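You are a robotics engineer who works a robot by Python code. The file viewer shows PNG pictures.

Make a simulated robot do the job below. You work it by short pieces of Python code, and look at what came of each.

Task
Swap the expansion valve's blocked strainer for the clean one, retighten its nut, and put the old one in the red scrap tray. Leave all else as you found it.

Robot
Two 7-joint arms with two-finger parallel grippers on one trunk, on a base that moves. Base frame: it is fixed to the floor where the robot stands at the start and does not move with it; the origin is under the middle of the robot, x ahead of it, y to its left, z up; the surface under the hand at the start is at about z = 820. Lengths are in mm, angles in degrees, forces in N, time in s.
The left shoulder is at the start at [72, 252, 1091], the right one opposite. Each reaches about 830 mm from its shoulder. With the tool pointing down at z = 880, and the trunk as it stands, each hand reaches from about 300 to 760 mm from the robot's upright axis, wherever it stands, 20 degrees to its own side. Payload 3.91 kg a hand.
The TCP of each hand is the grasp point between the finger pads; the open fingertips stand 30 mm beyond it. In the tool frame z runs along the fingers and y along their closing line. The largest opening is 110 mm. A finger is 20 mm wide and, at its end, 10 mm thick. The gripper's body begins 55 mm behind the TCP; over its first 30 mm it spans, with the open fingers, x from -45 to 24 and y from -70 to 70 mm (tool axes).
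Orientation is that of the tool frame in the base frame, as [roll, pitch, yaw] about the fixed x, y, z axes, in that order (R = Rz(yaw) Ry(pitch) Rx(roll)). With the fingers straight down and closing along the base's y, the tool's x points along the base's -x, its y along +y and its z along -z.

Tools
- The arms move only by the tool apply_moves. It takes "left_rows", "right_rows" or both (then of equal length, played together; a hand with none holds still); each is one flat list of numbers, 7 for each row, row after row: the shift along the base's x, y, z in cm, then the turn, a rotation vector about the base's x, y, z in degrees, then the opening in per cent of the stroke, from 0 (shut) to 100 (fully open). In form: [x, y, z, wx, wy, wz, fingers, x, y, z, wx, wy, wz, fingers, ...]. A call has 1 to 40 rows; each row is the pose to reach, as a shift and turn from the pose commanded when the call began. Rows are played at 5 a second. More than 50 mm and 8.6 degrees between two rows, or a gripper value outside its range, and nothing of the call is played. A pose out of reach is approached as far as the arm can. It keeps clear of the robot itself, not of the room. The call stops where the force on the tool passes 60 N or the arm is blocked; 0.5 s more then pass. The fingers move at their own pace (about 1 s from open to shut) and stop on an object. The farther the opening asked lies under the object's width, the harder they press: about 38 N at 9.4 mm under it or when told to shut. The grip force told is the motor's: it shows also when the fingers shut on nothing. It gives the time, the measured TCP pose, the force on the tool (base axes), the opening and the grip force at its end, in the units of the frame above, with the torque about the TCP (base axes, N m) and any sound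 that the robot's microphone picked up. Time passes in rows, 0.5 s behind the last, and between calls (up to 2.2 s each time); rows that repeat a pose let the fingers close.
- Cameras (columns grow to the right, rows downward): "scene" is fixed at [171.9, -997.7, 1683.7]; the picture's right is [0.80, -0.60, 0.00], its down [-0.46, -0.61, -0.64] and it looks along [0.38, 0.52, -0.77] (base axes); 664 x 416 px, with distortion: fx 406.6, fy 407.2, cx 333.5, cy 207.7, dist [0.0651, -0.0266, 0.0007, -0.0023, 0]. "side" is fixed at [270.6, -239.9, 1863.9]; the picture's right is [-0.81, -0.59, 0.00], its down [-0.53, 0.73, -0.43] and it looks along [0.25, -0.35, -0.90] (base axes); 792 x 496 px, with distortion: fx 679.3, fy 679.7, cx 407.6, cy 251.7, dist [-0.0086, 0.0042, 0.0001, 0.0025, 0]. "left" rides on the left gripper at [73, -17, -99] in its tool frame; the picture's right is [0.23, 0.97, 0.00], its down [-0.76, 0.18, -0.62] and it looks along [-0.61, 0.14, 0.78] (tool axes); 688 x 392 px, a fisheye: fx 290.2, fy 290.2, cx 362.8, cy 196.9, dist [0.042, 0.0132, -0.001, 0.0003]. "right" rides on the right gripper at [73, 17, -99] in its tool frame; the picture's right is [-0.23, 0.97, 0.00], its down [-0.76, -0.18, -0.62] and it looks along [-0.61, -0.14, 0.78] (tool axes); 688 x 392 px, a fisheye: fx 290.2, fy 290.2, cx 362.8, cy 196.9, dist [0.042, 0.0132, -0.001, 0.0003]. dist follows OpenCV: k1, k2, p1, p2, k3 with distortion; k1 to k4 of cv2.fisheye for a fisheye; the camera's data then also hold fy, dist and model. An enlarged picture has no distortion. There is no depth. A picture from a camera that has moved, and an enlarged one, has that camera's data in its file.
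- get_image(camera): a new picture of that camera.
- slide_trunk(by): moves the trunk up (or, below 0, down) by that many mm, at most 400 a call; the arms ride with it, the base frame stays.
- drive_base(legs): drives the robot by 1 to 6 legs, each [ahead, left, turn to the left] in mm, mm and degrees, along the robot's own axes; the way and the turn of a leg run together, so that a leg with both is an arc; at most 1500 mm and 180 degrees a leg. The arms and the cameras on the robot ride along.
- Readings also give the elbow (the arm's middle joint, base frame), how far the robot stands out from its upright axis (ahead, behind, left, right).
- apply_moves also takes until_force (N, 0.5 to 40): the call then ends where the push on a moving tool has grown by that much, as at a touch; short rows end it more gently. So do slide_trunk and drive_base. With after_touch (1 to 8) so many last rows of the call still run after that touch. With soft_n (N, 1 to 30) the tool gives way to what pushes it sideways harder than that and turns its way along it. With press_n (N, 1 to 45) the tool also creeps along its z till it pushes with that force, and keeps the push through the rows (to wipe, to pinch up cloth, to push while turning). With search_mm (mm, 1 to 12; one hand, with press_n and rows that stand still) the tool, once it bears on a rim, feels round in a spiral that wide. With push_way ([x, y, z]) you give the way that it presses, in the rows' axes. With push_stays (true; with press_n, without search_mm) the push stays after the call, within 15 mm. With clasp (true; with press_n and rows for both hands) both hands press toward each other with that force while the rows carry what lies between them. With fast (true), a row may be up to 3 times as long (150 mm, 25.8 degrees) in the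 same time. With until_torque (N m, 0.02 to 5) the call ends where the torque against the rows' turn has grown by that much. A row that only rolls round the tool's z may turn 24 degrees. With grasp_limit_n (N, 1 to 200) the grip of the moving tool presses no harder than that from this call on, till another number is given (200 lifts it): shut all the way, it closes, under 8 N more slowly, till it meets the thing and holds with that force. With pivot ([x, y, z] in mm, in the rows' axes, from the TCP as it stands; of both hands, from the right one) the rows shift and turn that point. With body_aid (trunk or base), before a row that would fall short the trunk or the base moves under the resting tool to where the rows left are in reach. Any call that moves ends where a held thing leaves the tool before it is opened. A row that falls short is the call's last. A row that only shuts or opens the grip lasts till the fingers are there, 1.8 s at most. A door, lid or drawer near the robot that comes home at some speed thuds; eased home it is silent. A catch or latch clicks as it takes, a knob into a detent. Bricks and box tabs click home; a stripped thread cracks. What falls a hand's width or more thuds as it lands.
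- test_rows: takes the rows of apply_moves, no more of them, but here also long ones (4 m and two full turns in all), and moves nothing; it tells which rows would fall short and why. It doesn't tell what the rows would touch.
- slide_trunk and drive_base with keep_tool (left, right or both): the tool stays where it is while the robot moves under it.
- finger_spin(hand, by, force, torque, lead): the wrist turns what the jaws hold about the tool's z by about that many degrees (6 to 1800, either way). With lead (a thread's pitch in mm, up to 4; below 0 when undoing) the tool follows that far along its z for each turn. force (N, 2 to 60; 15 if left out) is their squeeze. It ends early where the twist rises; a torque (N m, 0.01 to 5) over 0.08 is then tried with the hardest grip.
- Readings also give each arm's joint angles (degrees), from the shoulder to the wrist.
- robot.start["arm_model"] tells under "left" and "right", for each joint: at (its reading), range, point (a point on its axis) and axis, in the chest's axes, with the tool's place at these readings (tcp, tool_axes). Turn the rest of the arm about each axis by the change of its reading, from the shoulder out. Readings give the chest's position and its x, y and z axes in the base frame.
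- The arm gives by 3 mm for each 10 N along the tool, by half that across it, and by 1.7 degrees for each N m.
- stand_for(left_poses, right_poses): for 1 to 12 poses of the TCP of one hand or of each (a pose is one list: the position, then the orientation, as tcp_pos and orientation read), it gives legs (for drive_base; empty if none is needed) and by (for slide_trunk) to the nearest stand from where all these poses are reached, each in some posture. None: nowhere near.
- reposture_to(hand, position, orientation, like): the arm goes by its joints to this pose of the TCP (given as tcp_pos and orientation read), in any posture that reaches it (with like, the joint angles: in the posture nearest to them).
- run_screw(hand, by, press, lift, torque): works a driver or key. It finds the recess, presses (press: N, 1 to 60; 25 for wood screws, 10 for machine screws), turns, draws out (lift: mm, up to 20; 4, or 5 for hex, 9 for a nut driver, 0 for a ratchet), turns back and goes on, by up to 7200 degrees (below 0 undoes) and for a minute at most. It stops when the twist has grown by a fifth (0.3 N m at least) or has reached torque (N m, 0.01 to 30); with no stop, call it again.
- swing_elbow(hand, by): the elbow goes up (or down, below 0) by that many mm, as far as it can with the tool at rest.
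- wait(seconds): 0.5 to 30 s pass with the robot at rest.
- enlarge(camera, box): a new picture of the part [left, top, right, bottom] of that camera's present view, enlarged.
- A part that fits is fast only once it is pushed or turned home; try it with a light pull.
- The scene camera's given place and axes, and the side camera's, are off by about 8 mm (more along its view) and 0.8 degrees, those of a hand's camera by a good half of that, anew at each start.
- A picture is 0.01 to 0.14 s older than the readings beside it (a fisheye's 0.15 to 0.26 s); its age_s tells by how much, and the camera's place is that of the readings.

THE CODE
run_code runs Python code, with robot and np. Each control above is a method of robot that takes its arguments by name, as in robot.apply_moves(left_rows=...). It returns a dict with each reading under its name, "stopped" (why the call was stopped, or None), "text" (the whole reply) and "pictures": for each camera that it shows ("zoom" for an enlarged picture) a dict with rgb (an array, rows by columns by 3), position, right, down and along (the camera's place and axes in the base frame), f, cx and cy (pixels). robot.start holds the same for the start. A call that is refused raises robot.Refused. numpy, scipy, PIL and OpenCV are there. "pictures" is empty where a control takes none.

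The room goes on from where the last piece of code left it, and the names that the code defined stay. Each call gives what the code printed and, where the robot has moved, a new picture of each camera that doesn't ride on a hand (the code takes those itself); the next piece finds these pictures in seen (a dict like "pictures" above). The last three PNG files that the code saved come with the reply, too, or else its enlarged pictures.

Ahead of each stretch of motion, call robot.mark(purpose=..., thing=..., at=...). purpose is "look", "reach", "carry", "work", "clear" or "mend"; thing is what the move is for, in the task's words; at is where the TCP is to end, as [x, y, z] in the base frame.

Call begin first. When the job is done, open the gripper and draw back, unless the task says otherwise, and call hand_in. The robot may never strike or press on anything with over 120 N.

Request:
begin()

```text
The code runs in /workdir/runs/start0.
clock: 0.0
left_tcp_pos: [430.4, -33.7, 1179.5]
left_orientation: [-180.0, 0.0, -179.8]
left_wrist_force: [0.6, 0.4, 1.0]
left_moment: [-0.01, -0.01, -0.02]
left_grip_width: 110.0
left_finger_force: 0.1
left_joint angles: [148.2, 3.7, -75.8, 77.7, -64.7, 109.9, -97.9]
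left_elbow: [365.7, 243.1, 1254.8]
right_tcp_pos: [336.3, -426.3, 1126.6]
right_orientation: [180.0, 0.1, -180.0]
right_wrist_force: [0.2, -0.5, -0.3]
right_moment: [-0.02, -0.01, 0.01]
right_grip_width: 110.2
right_finger_force: 0.0
right_joint angles: [44.1, 112.7, 13.9, 116.5, 123.3, -103.3, 30.6]
right_elbow: [71.7, -555.7, 1230.3]
trunk travel left (down, up): [-356.0, 159.0]
robot x, y, heading: [0.3, -0.5, -0.1]
stands out: [478.0, 305.0, 316.0, 634.0]
chest position: [55.7, -0.4, 1102.4]
chest axes: [[0.8627, 0.0, -0.5057], [0.0, 1.0, 0.0], [0.5057, 0.0, 0.8627]]
at 0 s; pictures: scene, side
```

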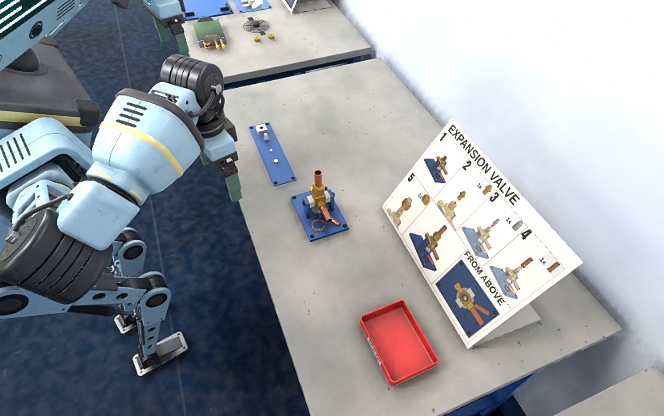

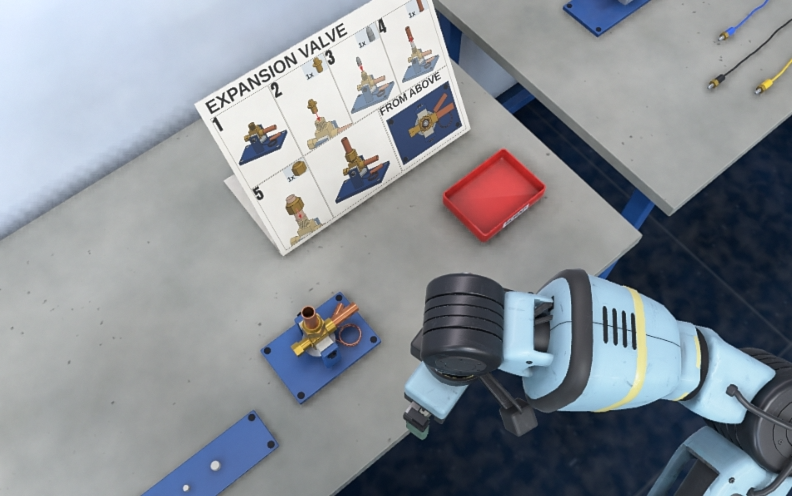

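```python
from PIL import Image
def sv(p,name):
    Image.fromarray(p['rgb']).save(name)
r=robot.enlarge(camera='side',box=[190,0,480,260]); sv(r['pictures']['zoom'],'a.png')
r=robot.enlarge(camera='side',box=[255,280,395,410]); sv(r['pictures']['zoom'],'b.png')
r=robot.enlarge(camera='scene',box=[275,160,365,250]); sv(r['pictures']['zoom'],'c.png')
print(r['text'])
print(robot.start.keys())
```

```text
4.62 times; it has an f, cx and cy of its own
dict_keys(['stopped', 'text', 'clock', 'left_tcp_pos', 'left_orientation', 'left_wrist_force', 'left_moment', 'left_grip_width', 'left_finger_force', 'left_joint angles', 'left_elbow', 'right_tcp_pos', 'right_orientation', 'right_wrist_force', 'right_moment', 'right_grip_width', 'right_finger_force', 'right_joint angles', 'right_elbow', 'trunk travel left (down, up)', 'robot x, y, heading', 'stands out', 'chest position', 'chest axes', 'pictures', 'arm_model'])
at 0 s; pictures: a.png, b.png, c.png
```

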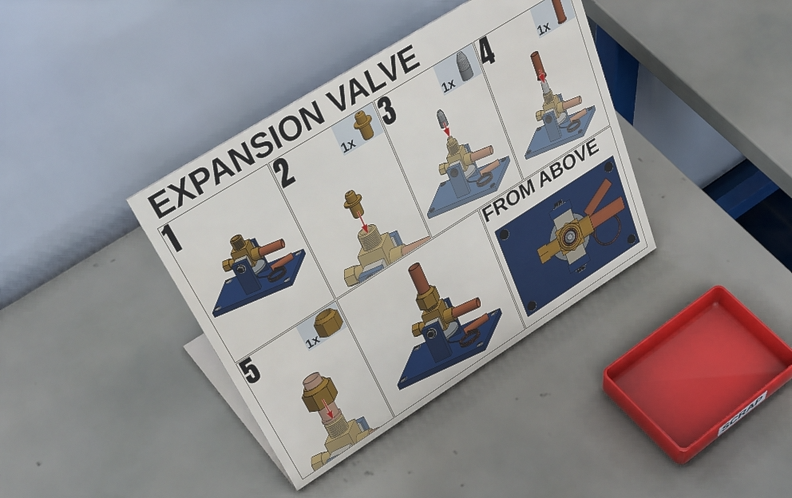

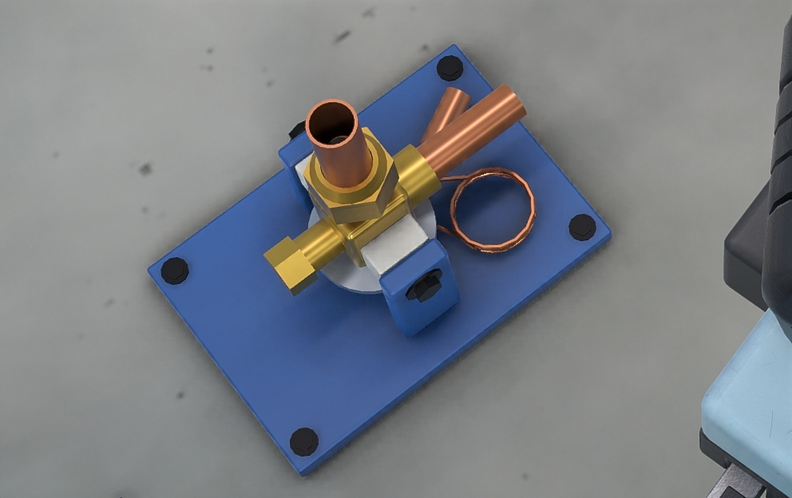

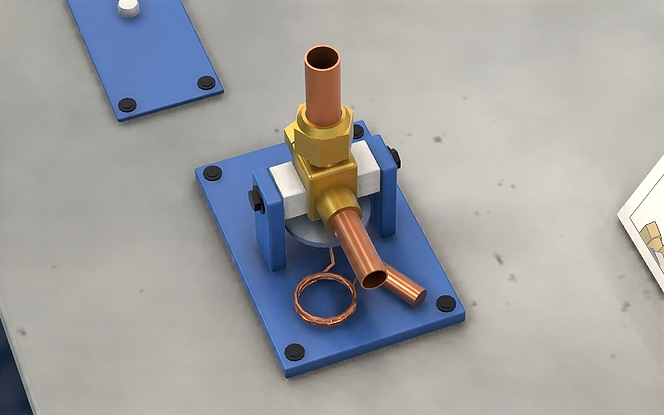

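```python
r=robot.enlarge(camera='side',box=[325,0,455,125]); sv(r['pictures']['zoom'],'a.png')
r=robot.enlarge(camera='scene',box=[235,115,310,190]); sv(r['pictures']['zoom'],'b.png'); zs_strip=r['pictures']['zoom']
r=robot.enlarge(camera='side',box=[140,400,290,496]); sv(r['pictures']['zoom'],'c.png'); zd_strip=r['pictures']['zoom']
print({k:v for k,v in zd_strip.items() if k!='rgb'})
print(robot.start['arm_model'])
```

```text
{'position': array([ 270.6, -239.9, 1863.9]), 'right': array([-0.8056, -0.5925,  0.    ]), 'down': array([-0.5349,  0.7273, -0.4299]), 'along': array([ 0.2547, -0.3463, -0.9029]), 'f': 3500.2, 'cx': 1393.2, 'cy': -765.0, 'age_s': 0.092}
{'left': {'at': [148.17, 3.74, -75.77, 77.7, -64.68, 109.88, -97.89], 'range': [[-66.0, 170.0], [-23.0, 147.0], [-147.0, 147.0], [2.0, 144.0], [-164.0, 164.0], [-115.0, 115.0], [-172.0, 172.0]], 'point': [[20.0, 182.0, 0.0], [20.0, 252.0, 0.0], [72.5, 258.5, 84.6], [189.9, 244.7, 287.7], [200.6, 161.2, 346.7], [188.2, -33.3, 421.8], [216.0, -33.3, 374.4]], 'axis': [[0.0, -1.0, 0.0], [-0.8496, 0.0, 0.5274], [-0.5263, -0.0652, -0.8478], [0.832, -0.2454, -0.4976], [0.0595, 0.9312, -0.3598], [0.8544, 0.1389, 0.5007], [-0.5057, 0.0004, 0.8627]], 'slides': [False, False, False, False, False, False, False], 'tcp': [284.2, -33.4, 257.9], 'tool_axes': [[-0.8627, -0.0016, -0.5057], [-0.0011, 1.0, -0.0011], [0.5057, -0.0004, -0.8627]]}, 'right': {'at': [44.06, 112.7, 13.93, 116.53, 123.27, -103.3, 30.55], 'range': [[-66.0, 170.0], [-23.0, 147.0], [-147.0, 147.0], [2.0, 144.0], [-164.0, 164.0], [-115.0, 115.0], [-172.0, 172.0]], 'point': [[20.0, -182.0, 0.0], [20.0, -252.0, 0.0], [-6.8, -344.1, 27.7], [-53.0, -556.2, 117.3], [6.6, -531.1, 197.2], [133.2, -427.7, 327.3], [161.1, -427.7, 279.8]], 'axis': [[0.0, -1.0, 0.0], [-0.7187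, 0.0, -0.6954], [-0.2683, -0.9226, 0.2773], [-0.7956, 0.3745, 0.4762], [0.6058, 0.4951, 0.6228], [0.4385, -0.8609, 0.2578], [0.5067, -0.0001, -0.8621]], 'slides': [False, False, False, False, False, False, False], 'tcp': [229.5, -427.7, 163.5], 'tool_axes': [[-0.8621, -0.0004, -0.5067], [-0.0003, 1.0, -0.0003], [0.5067, -0.0001, -0.8621]]}}
at 0 s; pictures: a.png, b.png, c.png
```

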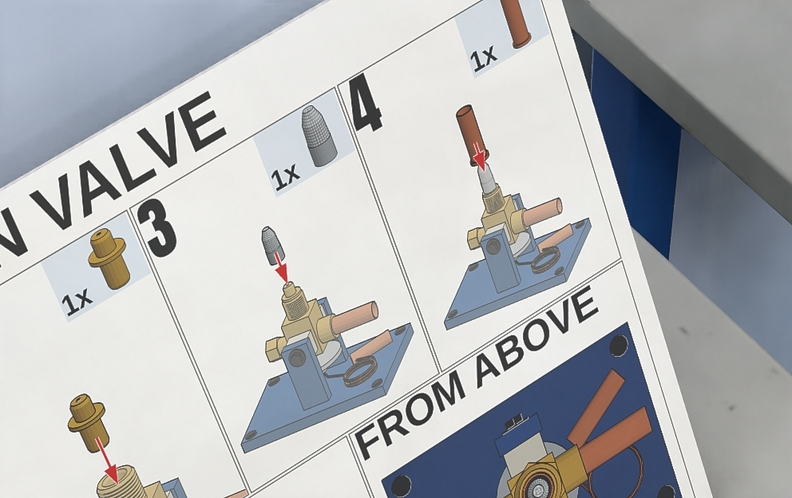

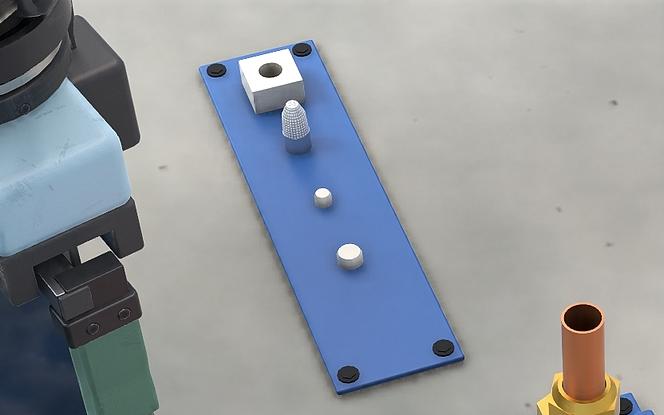

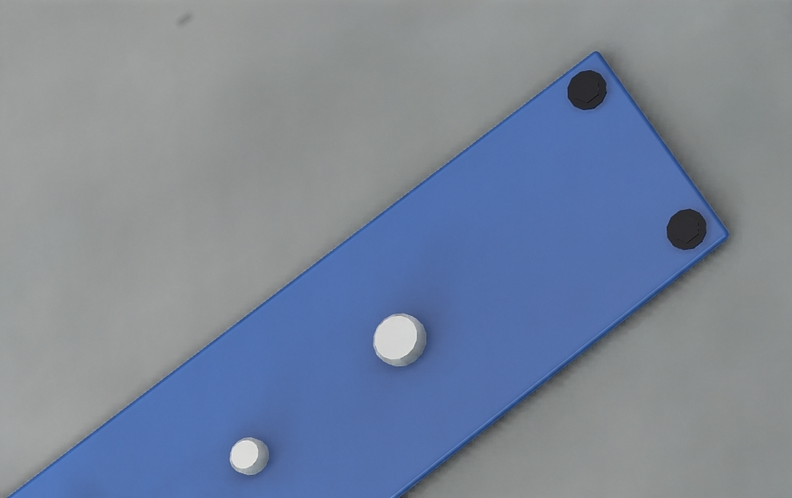

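```python
r=robot.get_image(camera='left'); sv(r['pictures']['left'],'a.png'); L0=r['pictures']['left']
r=robot.get_image(camera='right'); sv(r['pictures']['right'],'b.png'); R0=r['pictures']['right']
r=robot.enlarge(camera='scene',box=[380,140,580,345]); sv(r['pictures']['zoom'],'c.png')
print({k:v for k,v in L0.items() if k!='rgb'})
print({k:v for k,v in R0.items() if k!='rgb'})
```

```text
{'position': array([ 356.3,  -50.6, 1279.2]), 'right': array([-2.283e-01,  9.736e-01, -4.000e-04]), 'down': array([0.7609, 0.1786, 0.6239]), 'along': array([ 0.6074,  0.1421, -0.7816]), 'f': 290.2, 'cx': 362.8, 'cy': 196.9, 'fy': 290.2, 'dist': array([ 0.042 ,  0.0132, -0.001 ,  0.0003]), 'model': 'fisheye', 'age_s': 0.228}
{'position': array([ 262.5, -411.5, 1225.1]), 'right': array([2.269e-01, 9.739e-01, 7.000e-04]), 'down': array([ 0.7608, -0.1777,  0.6241]), 'along': array([ 0.608 , -0.1411, -0.7813]), 'f': 290.2, 'cx': 362.8, 'cy': 196.9, 'fy': 290.2, 'dist': array([ 0.042 ,  0.0132, -0.001 ,  0.0003]), 'model': 'fisheye', 'age_s': 0.237}
at 0 s; pictures: a.png, b.png, c.png
```

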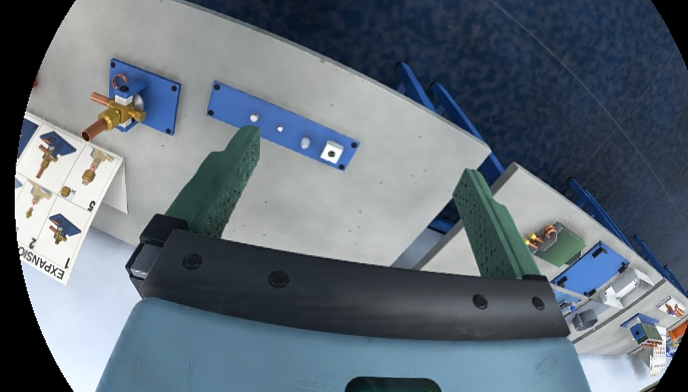

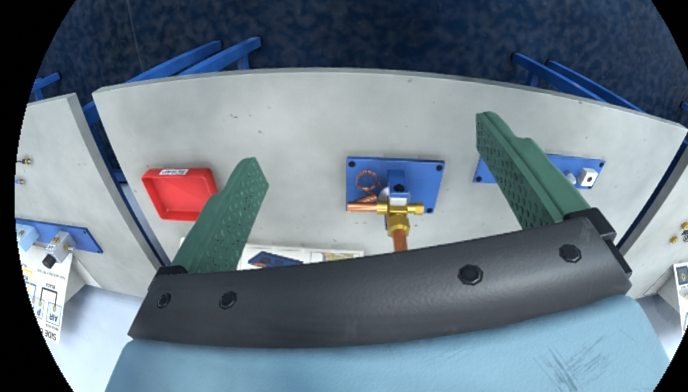

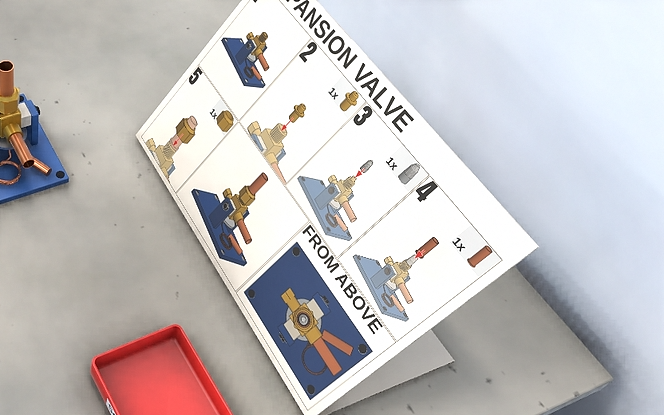

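```python
r=robot.enlarge(camera='left',box=[70,45,195,150]); zl_valve=r['pictures']['zoom']; sv(zl_valve,'a.png')
r=robot.enlarge(camera='left',box=[200,70,370,180]); zl_strip=r['pictures']['zoom']; sv(zl_strip,'b.png')
r=robot.enlarge(camera='right',box=[330,145,465,260]); zr_valve=r['pictures']['zoom']; sv(zr_valve,'c.png')
for z in (zl_valve,zl_strip,zr_valve): print({k:v for k,v in z.items() if k!='rgb'}, z['rgb'].shape)
```

```text
{'position': array([ 356.3,  -50.6, 1279.2]), 'right': array([-2.283e-01,  9.736e-01, -4.000e-04]), 'down': array([0.7609, 0.1786, 0.6239]), 'along': array([ 0.6074,  0.1421, -0.7816]), 'f': 710.3, 'cx': 1146.7, 'cy': 705.5, 'age_s': 0.228} (688, 688, 3)
{'position': array([ 356.3,  -50.6, 1279.2]), 'right': array([-2.283e-01,  9.736e-01, -4.000e-04]), 'down': array([0.7609, 0.1786, 0.6239]), 'along': array([ 0.6074,  0.1421, -0.7816]), 'f': 1005.8, 'cx': 661.3, 'cy': 630.8, 'age_s': 0.228} (688, 688, 3)
{'position': array([ 262.5, -411.5, 1225.1]), 'right': array([2.269e-01, 9.739e-01, 7.000e-04]), 'down': array([ 0.7608, -0.1777,  0.6241]), 'along': array([ 0.608 , -0.1411, -0.7813]), 'f': 1416.7, 'cx': 162.5, 'cy': 314.4, 'age_s': 0.237} (688, 688, 3)
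at 0 s; pictures: a.png, b.png, c.png
```

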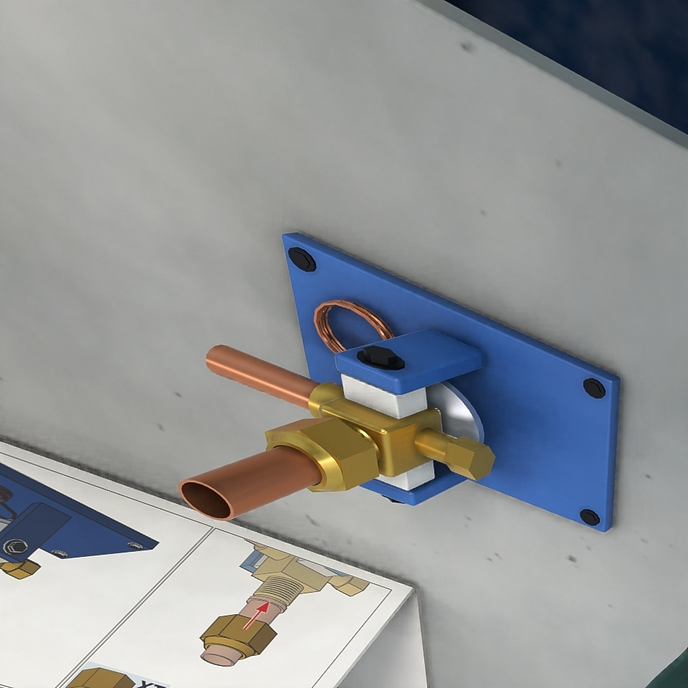

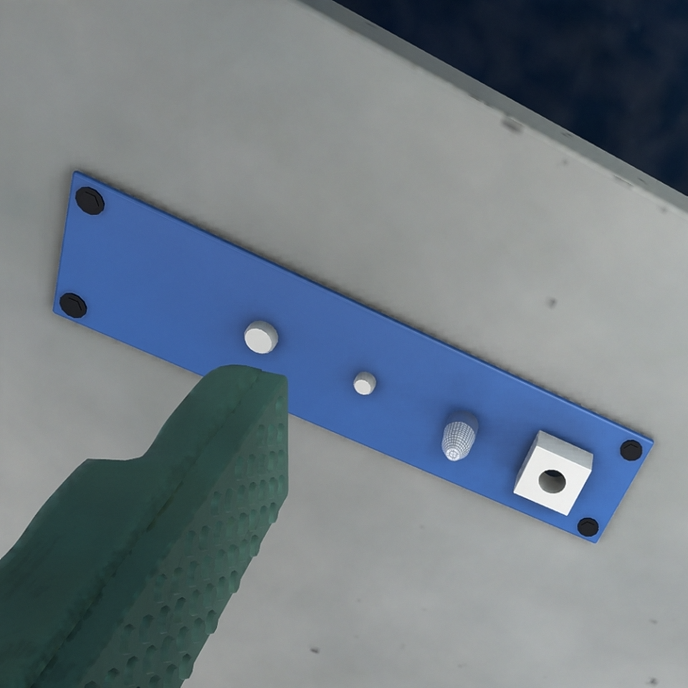

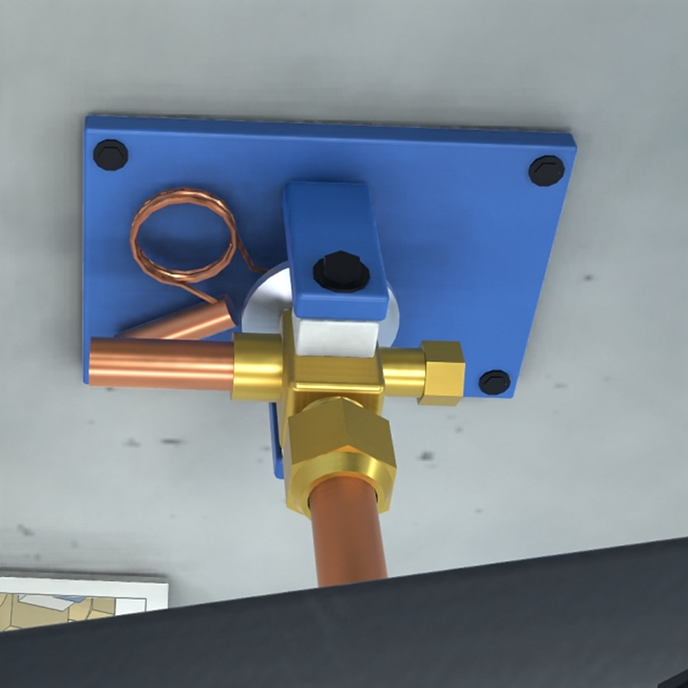

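```python
r=robot.enlarge(camera='side',box=[240,150,350,260]); sv(r['pictures']['zoom'],'a.png')
r=robot.enlarge(camera='scene',box=[480,235,580,310]); sv(r['pictures']['zoom'],'b.png')
r=robot.enlarge(camera='scene',box=[450,200,540,270]); sv(r['pictures']['zoom'],'c.png')
```

```text
at 0 s; pictures: a.png, b.png, c.png
```

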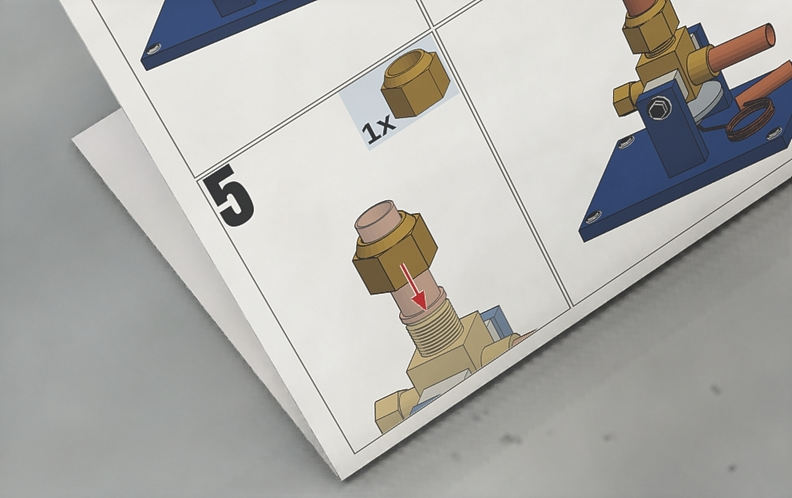

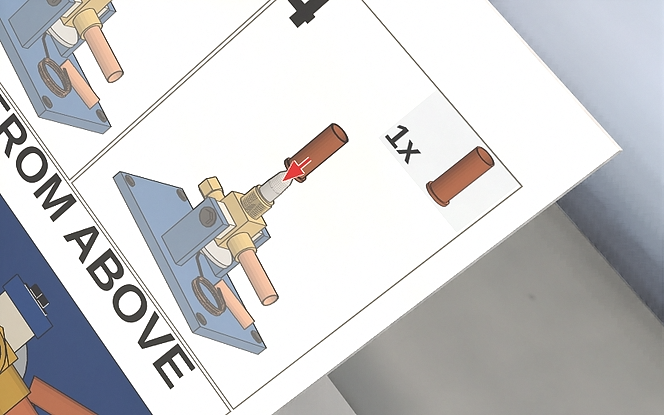

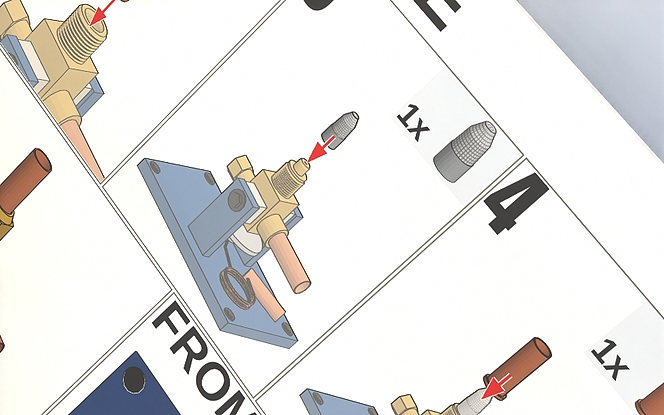

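```python
import cv2
from scipy import ndimage as ndi, optimize as opt
from scipy.spatial.transform import Rotation as Rot
def zoom(cam,box):
    return robot.enlarge(camera=cam,box=box)['pictures']['zoom']
zd_valve=zoom('side',[255,280,395,410]); zs_valve=zoom('scene',[275,160,365,250])
def blob(z,u,v,r=22,thr=None):
    im=z['rgb'].astype(float)
    y0,y1,x0,x1=max(0,v-r),v+r+1,max(0,u-r),u+r+1
    s=im[y0:y1,x0:x1]
    m=s[...,2]<(thr or 85)
    m=ndi.binary_fill_holes(m)
    l,n=ndi.label(m); k=l[v-y0,u-x0]
    c=ndi.center_of_mass(l==k)
    return (c[1]+x0,c[0]+y0,(l==k).sum())
obs=[]
def addb(cam,z,d,r=24):
    for n,(u,v) in d.items():
        b=blob(z,u,v,r); print(cam,n,np.round(b,1)); obs.append((cam,z,n,b[0],b[1]))
# valve plate bolts: near/far, left/right
addb('side',zd_valve,{'vNL':(304,441),'vNR':(582,227),'vFL':(174,271),'vFR':(450,68)})
addb('scene',zs_valve,{'vNL':(212,173),'vNR':(294,352),'vFR':(446,303)})
addb('left',zl_valve,{'vNL':(594,388),'vNR':(301,259),'vFL':(589,517)})
addb('right',zr_valve,{'vNL':(546,170),'vNR':(110,155),'vFL':(494,382)})
addb('side',zd_strip,{'sNR':(686,229),'sFR':(587,90)},30)
addb('scene',zs_strip,{'sNR':(348,374),'sFR':(443,348),'sNL':(216,70),'sFL':(301,49)})
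addb('left',zl_strip,{'sNR':(90,200),'sFR':(73,305),'sNL':(631,450),'sFL':(588,527)})
zr_strip=zoom('right',[470,140,615,210]); sv(zr_strip,'a.png')
zd_top=zoom('side',[285,298,345,348]); sv(zd_top,'b.png')
zs_top=zoom('scene',[298,165,340,207]); sv(zs_top,'c.png')
```

```text
side vNL [303.7 441.6 625. ]
side vNR [581.9 227.1 562. ]
side vFL [174.5 270.6 582. ]
side vFR [449.6  68.  531. ]
scene vNL [212.2 173.  226. ]
scene vNR [294.3 352.  277. ]
scene vFR [445.7 303.3 267. ]
left vNL [593.9 387.7 320. ]
left vNR [301.9 259.  447. ]
left vFL [589.4 516.7 232. ]
right vNL [545.9 170.2 841. ]
right vNR [110.3 154.5 836. ]
right vFL [494.  381.8 587. ]
side sNR [ 686.2  229.1 1246. ]
side sFR [ 586.7   89.7 1183. ]
scene sNR [347.8 374.2 293. ]
scene sFR [443.  347.8 288. ]
scene sNL [216.1  70.1 205. ]
scene sFL [301.4  49.6 202. ]
left sNR [ 89.5 200.3 605. ]
left sFR [ 72.7 305.  503. ]
left sNL [630.7 449.8 349. ]
left sFL [587.5 526.5 302. ]
at 0 s; pictures: a.png, b.png, c.png
```

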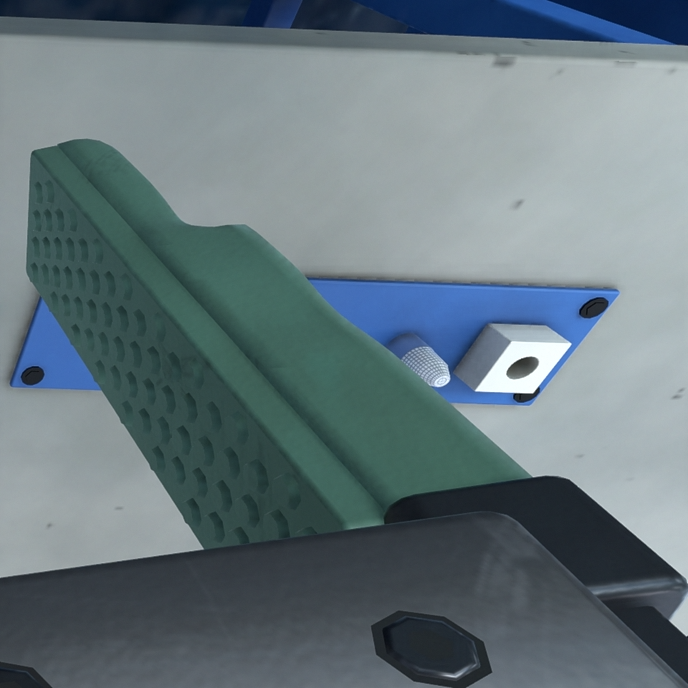

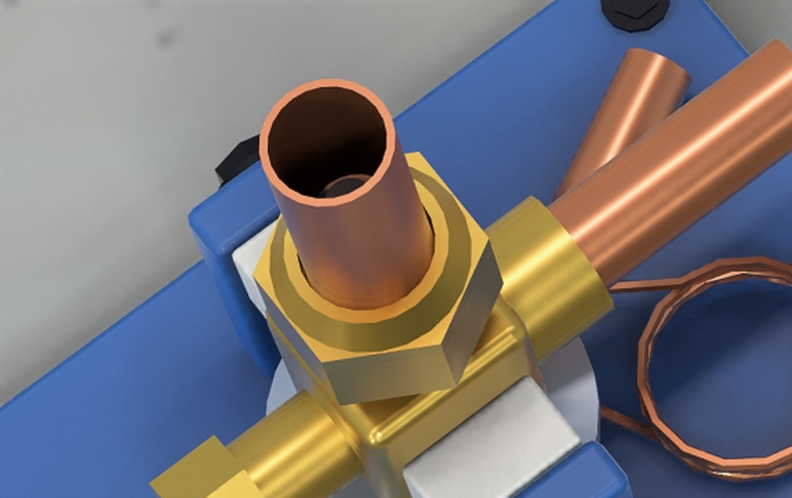

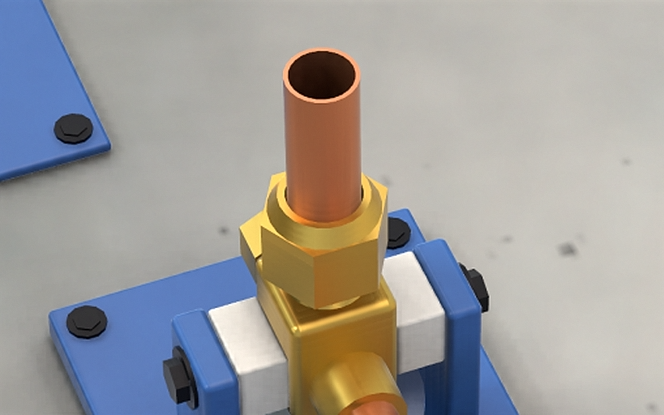

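```python
addb('right',zr_strip,{'sFR':(32,375),'sNL':(593,307)},18)
def add(cam,z,d):
    for n,(u,v) in d.items(): obs.append((cam,z,n,u,v))
add('side',zd_top,{'ptop':(327.5,142.5)})
add('scene',zs_top,{'ptop':(322,75)})
add('left',zl_valve,{'ptop':(205.5,499.5)})
add('side',zd_strip,{'pegB':(395.5,336.5),'pegS':(244.5,453.5)})
add('scene',zs_strip,{'pegB':(349,251.5),'pegS':(322.5,193.5),'hole':(270.5,69.5),'tip':(292,104)})
add('left',zl_strip,{'pegB':(258.5,339.5),'pegS':(363,385.5),'hole':(552,481.5),'tip':(453,454)})
add('right',zr_strip,{'hole':(522,367.5),'tip':(441.5,379.5)})
# nut top corners
add('side',zd_top,{'nA':(322,362),'nB':(441,346),'nC':(489,239),'nD':(418,152),'nF':(253,274)})
add('scene',zs_top,{'nB':(261,235),'nC':(314,259),'nD':(378,237),'nE':(387,188),'nA':(272,176)})
def camM(z):
    M=np.array([z['right'],z['down'],z['along']],float)
    U,_,Vt=np.linalg.svd(M); return U@Vt
def proj(z,d,P):
    M=camM(z); q=(np.atleast_2d(P)-z['position'])@M.T-d[:3]
    q=Rot.from_rotvec(np.radians(d[3:])).apply(q)
    return np.c_[z['f']*q[:,0]/q[:,2]+z['cx'], z['f']*q[:,1]/q[:,2]+z['cy']]
def ray(z,d,u,v):
    M=camM(z); q=np.array([(u-z['cx'])/z['f'],(v-z['cy'])/z['f'],1.])
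    q=Rot.from_rotvec(np.radians(d[3:])).inv().apply(q)
    w=M.T@q
    return z['position']+M.T@d[:3], w/np.linalg.norm(w)
def atz(z,d,u,v,h):
    o,w=ray(z,d,u,v); return o+w*(h-o[2])/w[2]
cams=['scene','side','left','right']
def bundle(extra=None,show=True):
    names=sorted({o[2] for o in obs})
    P0=[]
    for n in names:
        o=[x for x in obs if x[2]==n][0]
        P0.append(atz(o[1],np.zeros(6),o[3],o[4],860))
    def un(x):
        return {c:x[6*i:6*i+6] for i,c in enumerate(cams)},{n:x[24+3*i:27+3*i] for i,n in enumerate(names)}
    def res(x):
        D,P=un(x); r=[]
        for c,z,n,u,v in obs:
            dist=np.linalg.norm(P[n]-z['position'])
            s=np.hypot(0.7,0.15*z['f']/dist)
            r+=list((proj(z,D[c],P[n])[0]-(u,v))/s)
        for c in cams:
            s=np.array([5,5,8,.5,.5,.5]) if c in('scene','side') else np.array([2.7,2.7,4,.28,.28,.28])
            r+=list(D[c]/s)
        for g in 'vs':
            zz=[P[g+k][2] for k in('NL','NR','FL','FR')]
            r+=list((np.array(zz)-np.mean(zz))/0.15)
        if extra: r+=list(extra(D,P))
        return np.array(r)
    s=opt.least_squares(res,np.r_[np.zeros(24),np.ravel(P0)])
    D,P=un(s.x)
    C=np.linalg.inv(s.jac.T@s.jac); _,S=un(np.sqrt(np.diag(C)))
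    if show:
        print('cost',s.cost,len(s.fun)-len(s.x))
        for c in cams: print(c,np.round(D[c],2))
        for n in names: print(n,np.round(P[n],1),np.round(S[n],1))
        for i,o in enumerate(obs):
            if np.abs(s.fun[2*i:2*i+2]).max()>2: print('big',o[0],o[2],np.round(s.fun[2*i:2*i+2],1))
    return D,P
D,P=bundle()
```

```text
right sFR [ 32.1 375.2 317. ]
right sNL [593.1 307.3 391. ]
code7:53: RuntimeWarning: invalid value encountered in sqrt
  C=np.linalg.inv(s.jac.T@s.jac); _,S=un(np.sqrt(np.diag(C)))
cost 15.310258059804346 51
scene [ 1.31 -2.21  1.49  0.56 -0.64  0.17]
side [ 7.78 -1.18 -4.53  0.24 -0.27 -0.33]
left [ 0.27 -0.62 -3.45 -0.11  0.2  -0.43]
right [1.78 0.68 6.   0.04 0.05 0.62]
hole [614.  -47.4 841.1] [3.4 2.8 4.1]
nA [ 560.9 -410.7  931.8] [2.9 2.2 3.5]
nB [ 549.1 -423.2  928.7] [2.9 2.2 3.6]
nC [ 553.3 -439.6  931.2] [2.9 2.2 3.5]
nD [ 570.  -443.8  932.1] [3.  2.3 3.5]
nE [  7496.9   9153.1 -11829.3] [nan nan nan]
nF [  8346.9  -4657.6 -22261.2] [1.23426616e+08 6.73983319e+07 3.68454797e+08]
pegB [ 575.6 -192.2  830.8] [3.1 2.3 4.1]
pegS [ 588.5 -143.9  830.3] [3.2 2.4 4.1]
ptop [ 565.6 -427.5  979.5] [2.9 2.2 3.3]
sFL [646.5 -24.4 825. ] [3.6 3.  4.1]
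sFR [ 579.9 -277.   825. ] [3.2 2.2 4.1]
sNL [596.6 -11.1 825.1] [3.4 3.  4.1]
sNR [ 529.7 -263.7  825. ] [2.9 2.1 4.1]
tip [601.2 -95.6 854.9] [3.3 2.6 3.9]
vFL [ 627.5 -370.2  830.9] [3.4 2.3 4.1]
vFR [ 591.2 -507.1  831. ] [3.3 2.6 4.1]
vNL [ 538.9 -346.7  830.9] [3.  2.1 4.1]
vNR [ 502.7 -483.7  831. ] [2.9 2.4 4.1]
at 0 s; pictures: none, as the robot has not moved
```

```python
obs[:]=[o for o in obs if o[2] not in('nE','nF') and not(o[2]=='nB')]
D,P=bundle(show=False)
def circ(c,r,h,n=48,a0=0):
    a=np.radians(a0)+np.linspace(0,2*np.pi,n+1)
    return np.c_[c[0]+r*np.cos(a),c[1]+r*np.sin(a),np.full(n+1,h)]
def overlay(z,d,curves,name,crop=None,k=1):
    im=z['rgb'].copy()
    x0,y0=0,0
    if crop: x0,y0=crop[:2]; im=im[crop[1]:crop[3],crop[0]:crop[2]]
    im=cv2.resize(im,None,fx=k,fy=k,interpolation=cv2.INTER_CUBIC)
    for c in curves:
        p=(proj(z,d,c)-(x0,y0)+.5)*k-.5
        cv2.polylines(im,[np.round(p*16).astype(np.int32)],False,(0,255,0),1,cv2.LINE_AA,4)
    Image.fromarray(im).save(name)
V=P['ptop']
print(V)
print('OD',np.linalg.norm(atz(zd_top,D['side'],260,143,V[2])-atz(zd_top,D['side'],395,143,V[2])),'ID',np.linalg.norm(atz(zd_top,D['side'],268,143,V[2])-atz(zd_top,D['side'],387,143,V[2])))
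cs=[circ(V,9.5,V[2]),circ(V,17.3,931.3,6,45.3),circ(V,17.3,912,6,45.3),circ(V,12,935.5)]
overlay(zs_top,D['scene'],cs,'a.png',(200,20,460,380),2)
overlay(zr_valve,D['right'],cs,'b.png',(240,340,440,600),3)
zs_str=zoom('scene',[258,128,286,168])
T=P['tip']
cs=[circ(T,7,823),circ(T,7,835),circ(T,3,T[2]),circ(P['pegB'],6.5,P['pegB'][2]),circ(P['pegB'],8,823),circ(P['pegS'],4.3,P['pegS'][2]),circ(P['pegS'],5.7,823)]
overlay(zs_str,D['scene'],cs,'c.png',None,2)
```

```text
[ 565.80784045 -427.39409072  979.31608708]
OD 18.834016826799164 ID 16.601837052708785
at 0 s; pictures: a.png, b.png, c.png
```

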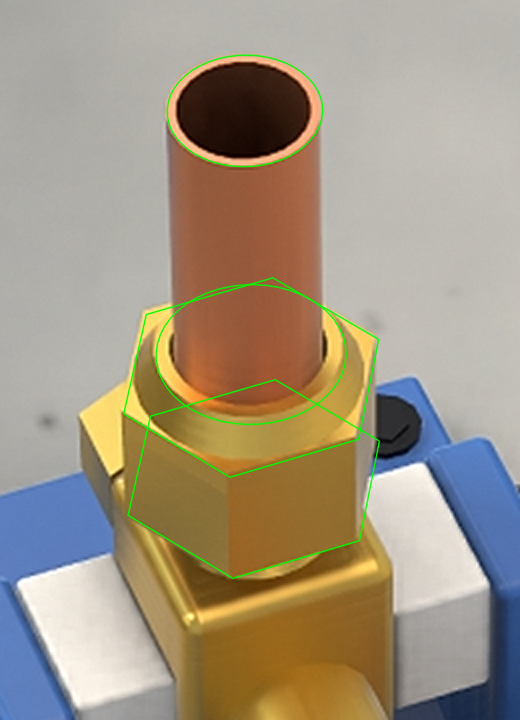

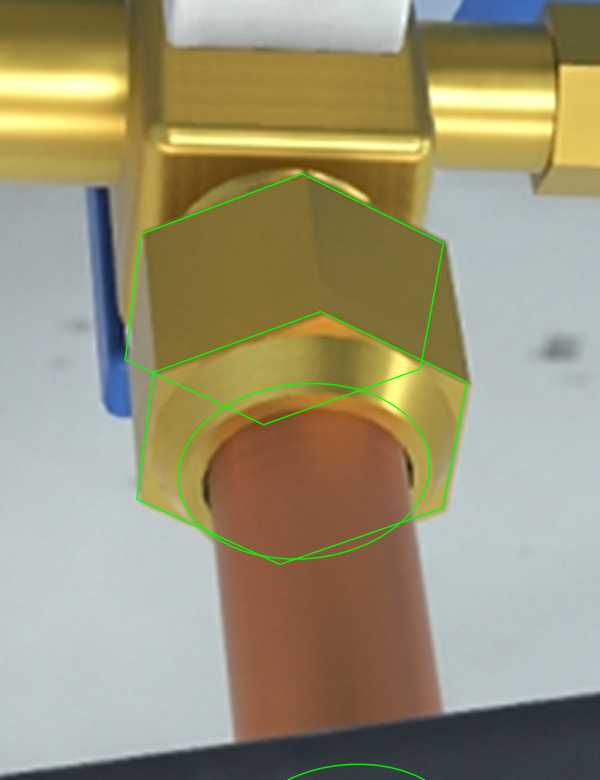

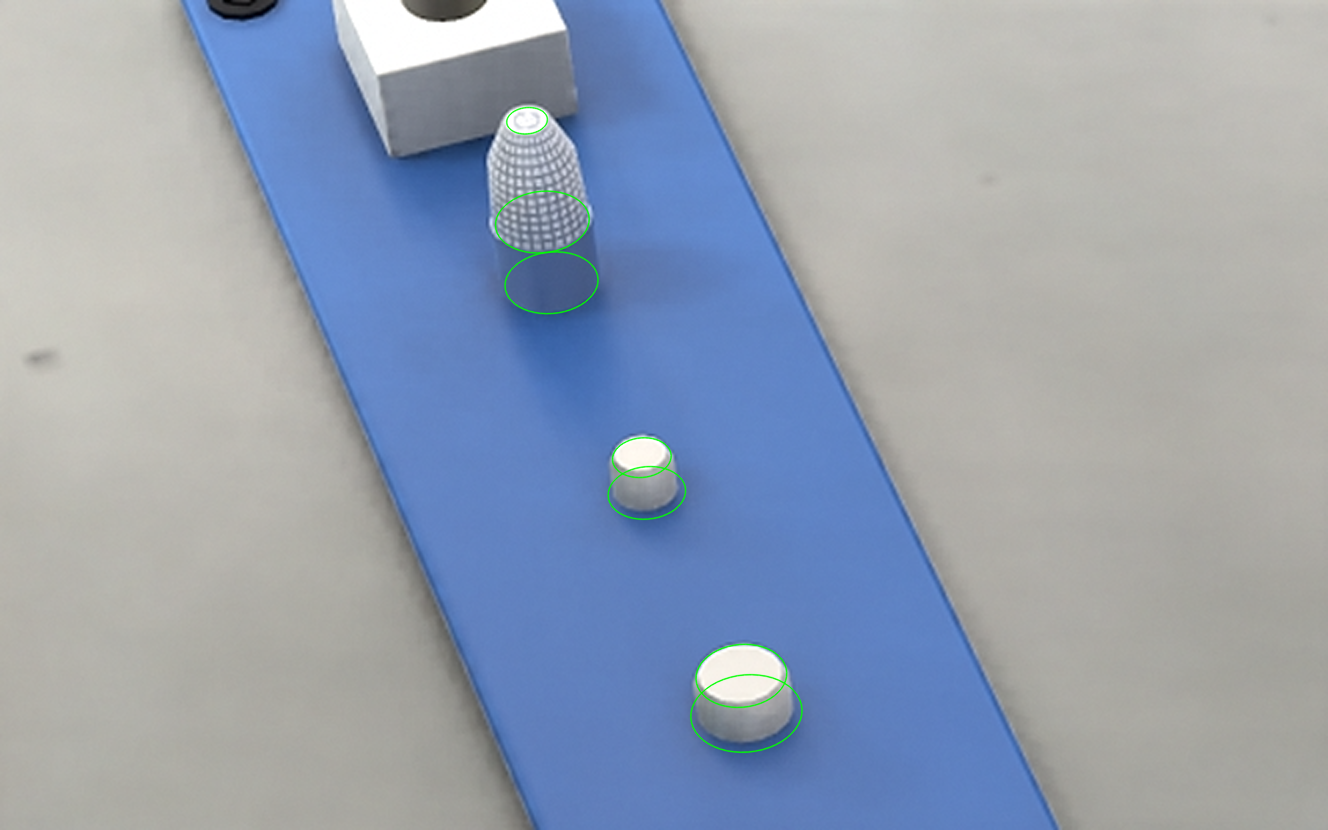

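```python
zd_tray=zoom('side',[430,140,560,250]); zs_tray=zoom('scene',[345,290,455,395])
sv(zd_tray,'a.png'); sv(zs_tray,'b.png')
r=robot.get_image(camera='right'); print(r.keys(), r['text']); print(r['pictures']['right']['position'])
print(atz(zd_tray,D['side'],396,249,825), atz(zs_tray,D['scene'],332,207,825))
p0=np.array(robot.start['right_tcp_pos'])
def tr(pts,yaw=-15):
    rows=[]
    for p in pts:
        rows+=list((np.array(p[:3])-p0)/10)+[0,0,p[3] if len(p)>3 else yaw,50]
    print(robot.test_rows(right_rows=[float(x) for x in rows])['text'])
tr([(566,-427,1040),(566,-427,944),(566,-427,1030),(563,-240,1000),(563,-240,856),(601,-96,900),(601,-96,856),(566,-427,1030),(520,-780,950),(520,-780,860)])
```

```text
dict_keys(['stopped', 'text', 'taken', 'pictures']) taken
[ 262.5 -411.5 1225.1]
[ 491.05096828 -823.325       825.        ] [ 498.48683567 -819.45074499  825.        ]
right hand would fall short: row 6, 7, 8, 9, 10 (row 6: joint 2 at its end (1 is at the shoulder); short by 94.0 mm and 0.0 degrees; no clear posture reaches the last pose from here; it does with the base 71.0 mm ahead and -71.0 to the left; with body_aid the robot looks for a place from which the rows are in reach)
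at 0 s; pictures: scene, side, a.png, b.png
```

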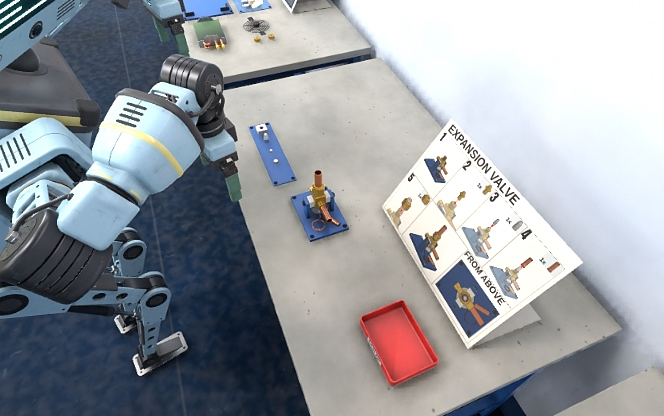

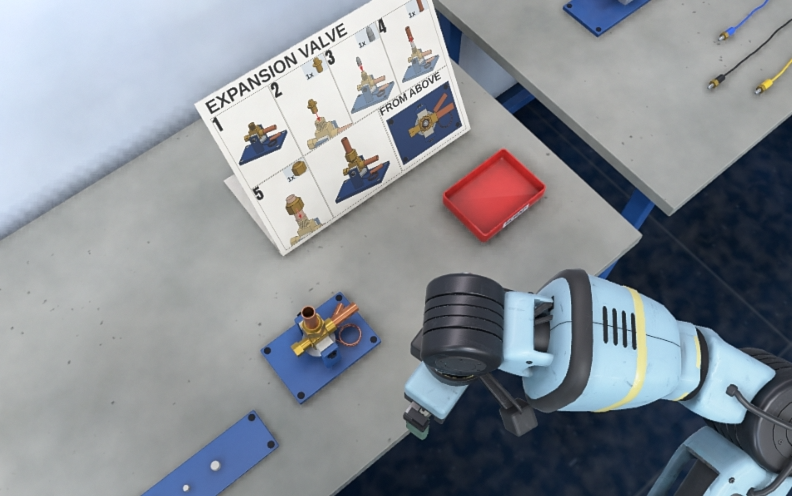

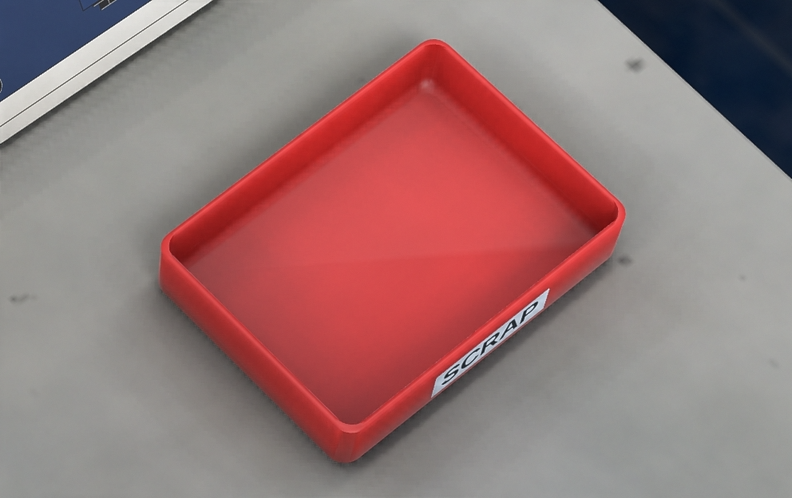

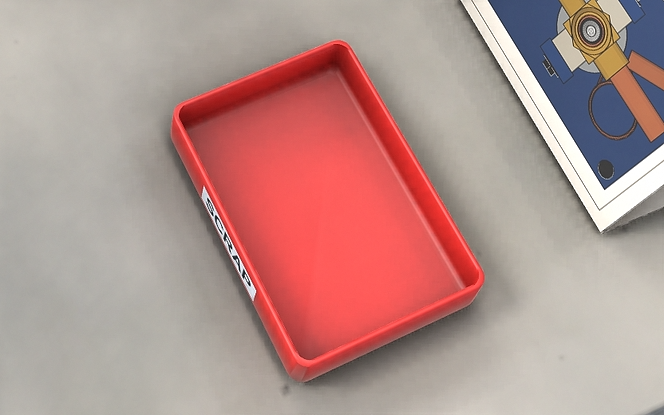

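```python
S0=robot.start['pictures']
def und(p,u,v):
    K=np.array([[p['f'],0,p['cx']],[0,p['fy'],p['cy']],[0,0,1]])
    q=cv2.undistortPoints(np.array([[[u,v]]],float),K,np.array(p['dist'],float))[0,0]
    return q[0]*p['f']+p['cx'],q[1]*p['f']+p['cy']
for cam,pts in (('side',[(331,495),(641,235),(283,256),(470,130)]),('scene',[(224,91),(309,415),(383,207),(468,349)])):
    for u,v in pts: print(cam,(u,v),np.round(atz(S0[cam],D[cam],*und(S0[cam],u,v),820)))
def tri(lst):
    A=np.zeros((3,3));b=np.zeros(3)
    for z,d,u,v in lst:
        o,w=ray(z,d,u,v); M=np.eye(3)-np.outer(w,w); A+=M;b+=M@o
    return np.linalg.solve(A,b)
print('card top left',tri([(S0['side'],D['side'],*und(S0['side'],195,105)),(S0['scene'],D['scene'],*und(S0['scene'],451,118))]))
for a,b in [((345,428),(178,108)),((163,242),(343,42)),((433,40),(484,281)),((624,210),(299,366))]):
    print('tray',np.round(tri([(zd_tray,D['side'],*a),(zs_tray,D['scene'],*b)])))
o=[180,0,165]
poses=[[566,-427,1040]+o,[566,-427,944]+o,[563,-240,856]+o,[601,-96,856]+o,[500,-810,860]+o]
print(robot.stand_for(right_poses=poses)['text'])
def trs(bx,by,h,pts,hand='right'):
    Rm=Rot.from_euler('z',-h,degrees=True); rows=[]
    q0=np.array(robot.start[hand+'_tcp_pos'])
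    for p in pts:
        q=Rm.apply(np.array(p[:3],float)-[bx,by,0])
        rows+=list((q-q0)/10)+[0,0,(p[3] if len(p)>3 else -15)-h,50]
    print((bx,by,h),robot.test_rows(**{hand+'_rows':[float(x) for x in rows]})['text'][:260])
seq=[(566,-427,1040),(566,-427,944),(566,-427,1030),(563,-240,1000),(563,-240,856),(566,-427,1030),(505,-800,950),(505,-800,860),(566,-427,1030),(601,-96,920),(601,-96,856),(566,-427,1030),(566,-427,950)]
for st in [(100,-30,0),(100,-30,-15),(130,-80,-15),(150,-50,-15),(120,-120,-10),(100,-150,0),(150,-100,0)]:
    trs(*st,seq)
```

```text
Traceback (most recent call last):
  File "code10", line 14
    for a,b in [((345,428),(178,108)),((163,242),(343,42)),((433,40),(484,281)),((624,210),(299,366))]):
                                                                                                      ^
SyntaxError: unmatched ')'
at 0 s; pictures: none, as the robot has not moved
```

```python
S0=robot.start['pictures']
def und(p,u,v):
    K=np.array([[p['f'],0,p['cx']],[0,p['fy'],p['cy']],[0,0,1]])
    q=cv2.undistortPoints(np.array([[[u,v]]],float),K,np.array(p['dist'],float))[0,0]
    return q[0]*p['f']+p['cx'],q[1]*p['f']+p['cy']
for cam,pts in (('side',[(331,495),(641,235),(283,256),(470,130)]),('scene',[(224,91),(309,415),(383,207),(468,349)])):
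    for u,v in pts: print(cam,(u,v),np.round(atz(S0[cam],D[cam],*und(S0[cam],u,v),820)))
def tri(lst):
    A=np.zeros((3,3));b=np.zeros(3)
    for z,d,u,v in lst:
        o,w=ray(z,d,u,v); M=np.eye(3)-np.outer(w,w); A+=M;b+=M@o
    return np.linalg.solve(A,b)
print('card top left',tri([(S0['side'],D['side'],*und(S0['side'],195,105)),(S0['scene'],D['scene'],*und(S0['scene'],451,118))]))
for a,b in [((345,428),(178,108)),((163,242),(343,42)),((433,40),(484,281)),((624,210),(299,366))]:
    print('tray',np.round(tri([(zd_tray,D['side'],*a),(zs_tray,D['scene'],*b)])))
o=[180,0,165]
poses=[[566,-427,1040]+o,[566,-427,944]+o,[563,-240,856]+o,[601,-96,856]+o,[500,-810,860]+o]
print(robot.stand_for(right_poses=poses)['text'])
def trs(bx,by,h,pts,hand='right'):
    Rm=Rot.from_euler('z',-h,degrees=True); rows=[]
    q0=np.array(robot.start[hand+'_tcp_pos'])
    for p in pts:
        q=Rm.apply(np.array(p[:3],float)-[bx,by,0])
        rows+=list((q-q0)/10)+[0,0,(p[3] if len(p)>3 else -15)-h,50]
    print((bx,by,h),robot.test_rows(**{hand+'_rows':[float(x) for x in rows]})['text'][:260])
seq=[(566,-427,1040),(566,-427,944),(566,-427,1030),(563,-240,1000),(563,-240,856),(566,-427,1030),(505,-800,950),(505,-800,860),(566,-427,1030),(601,-96,920),(601,-96,856),(566,-427,1030),(566,-427,950)]
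for st in [(100,-30,0),(100,-30,-15),(130,-80,-15),(150,-50,-15),(120,-120,-10),(100,-150,0),(150,-100,0)]:
    trs(*st,seq)
```

```text
side (331, 495) [ 413. -261.  820.]
side (641, 235) [ 245. -907.  820.]
side (283, 256) [ 719. -514.  820.]
side (470, 130) [ 605. -916.  820.]
scene (224, 91) [621. 224. 820.]
scene (309, 415) [ 263. -817.  820.]
scene (383, 207) [ 722. -513.  820.]
scene (468, 349) [ 607. -915.  820.]
card top left [ 860.41693552 -552.48824238 1084.13866222]
tray [ 460. -734.  850.]
tray [ 559. -759.  851.]
tray [ 526. -899.  848.]
tray [ 423. -874.  852.]
legs: [[150.0, -150.0, 0.0]]
by: 0.0
(100, -30, 0) right hand would fall short: row 10, 11, 12 (row 10: joint 2 at its end (1 is at the shoulder); short by 63.0 mm and 0.0 degrees; another posture of the arm reaches the last pose; with body_aid the robot looks for a place from which the rows are in reach)
(100, -30, -15) right hand would fall short: row 4, 5, 6, 7, 8, 10, 11, 12 (row 4: joint 2 at its end (1 is at the shoulder); short by 67.0 mm and 0.0 degrees; another posture of the arm reaches the last pose; with body_aid the robot looks for a place from which the rows are 
(130, -80, -15) right hand would fall short: row 4, 5, 6, 10, 11, 12 (row 4: joint 2 at its end (1 is at the shoulder); short by 91.0 mm and 0.0 degrees; another posture of the arm reaches the last pose; with body_aid the robot looks for a place from which the rows are in rea
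(150, -50, -15) right hand would fall short: row 4, 5, 6, 10, 11, 12 (row 4: the arm would meet the other arm; short by 63.0 mm and 0.0 degrees; another posture of the arm reaches the last pose; with body_aid the robot looks for a place from which the rows are in reach)
(120, -120, -10) right hand would fall short: row 4, 5, 6, 10, 11, 12 (row 4: the arm would meet the other arm; short by 90.0 mm and 0.0 degrees; another posture of the arm reaches the last pose; with body_aid the robot looks for a place from which the rows are in reach)
(100, -150, 0) right hand would fall short: row 4, 5, 6, 10, 11, 12 (row 4: the arm would meet the other arm; short by 47.0 mm and 0.0 degrees; another posture of the arm reaches the last pose; with body_aid the robot looks for a place from which the rows are in reach)
(150, -100, 0) right hand would fall short: row 10, 11, 12 (row 10: the arm would meet the other arm; short by 151.0 mm and 0.0 degrees; another posture of the arm reaches the last pose; with body_aid the robot looks for a place from which the rows are in reach)
at 0 s; pictures: scene, side
```

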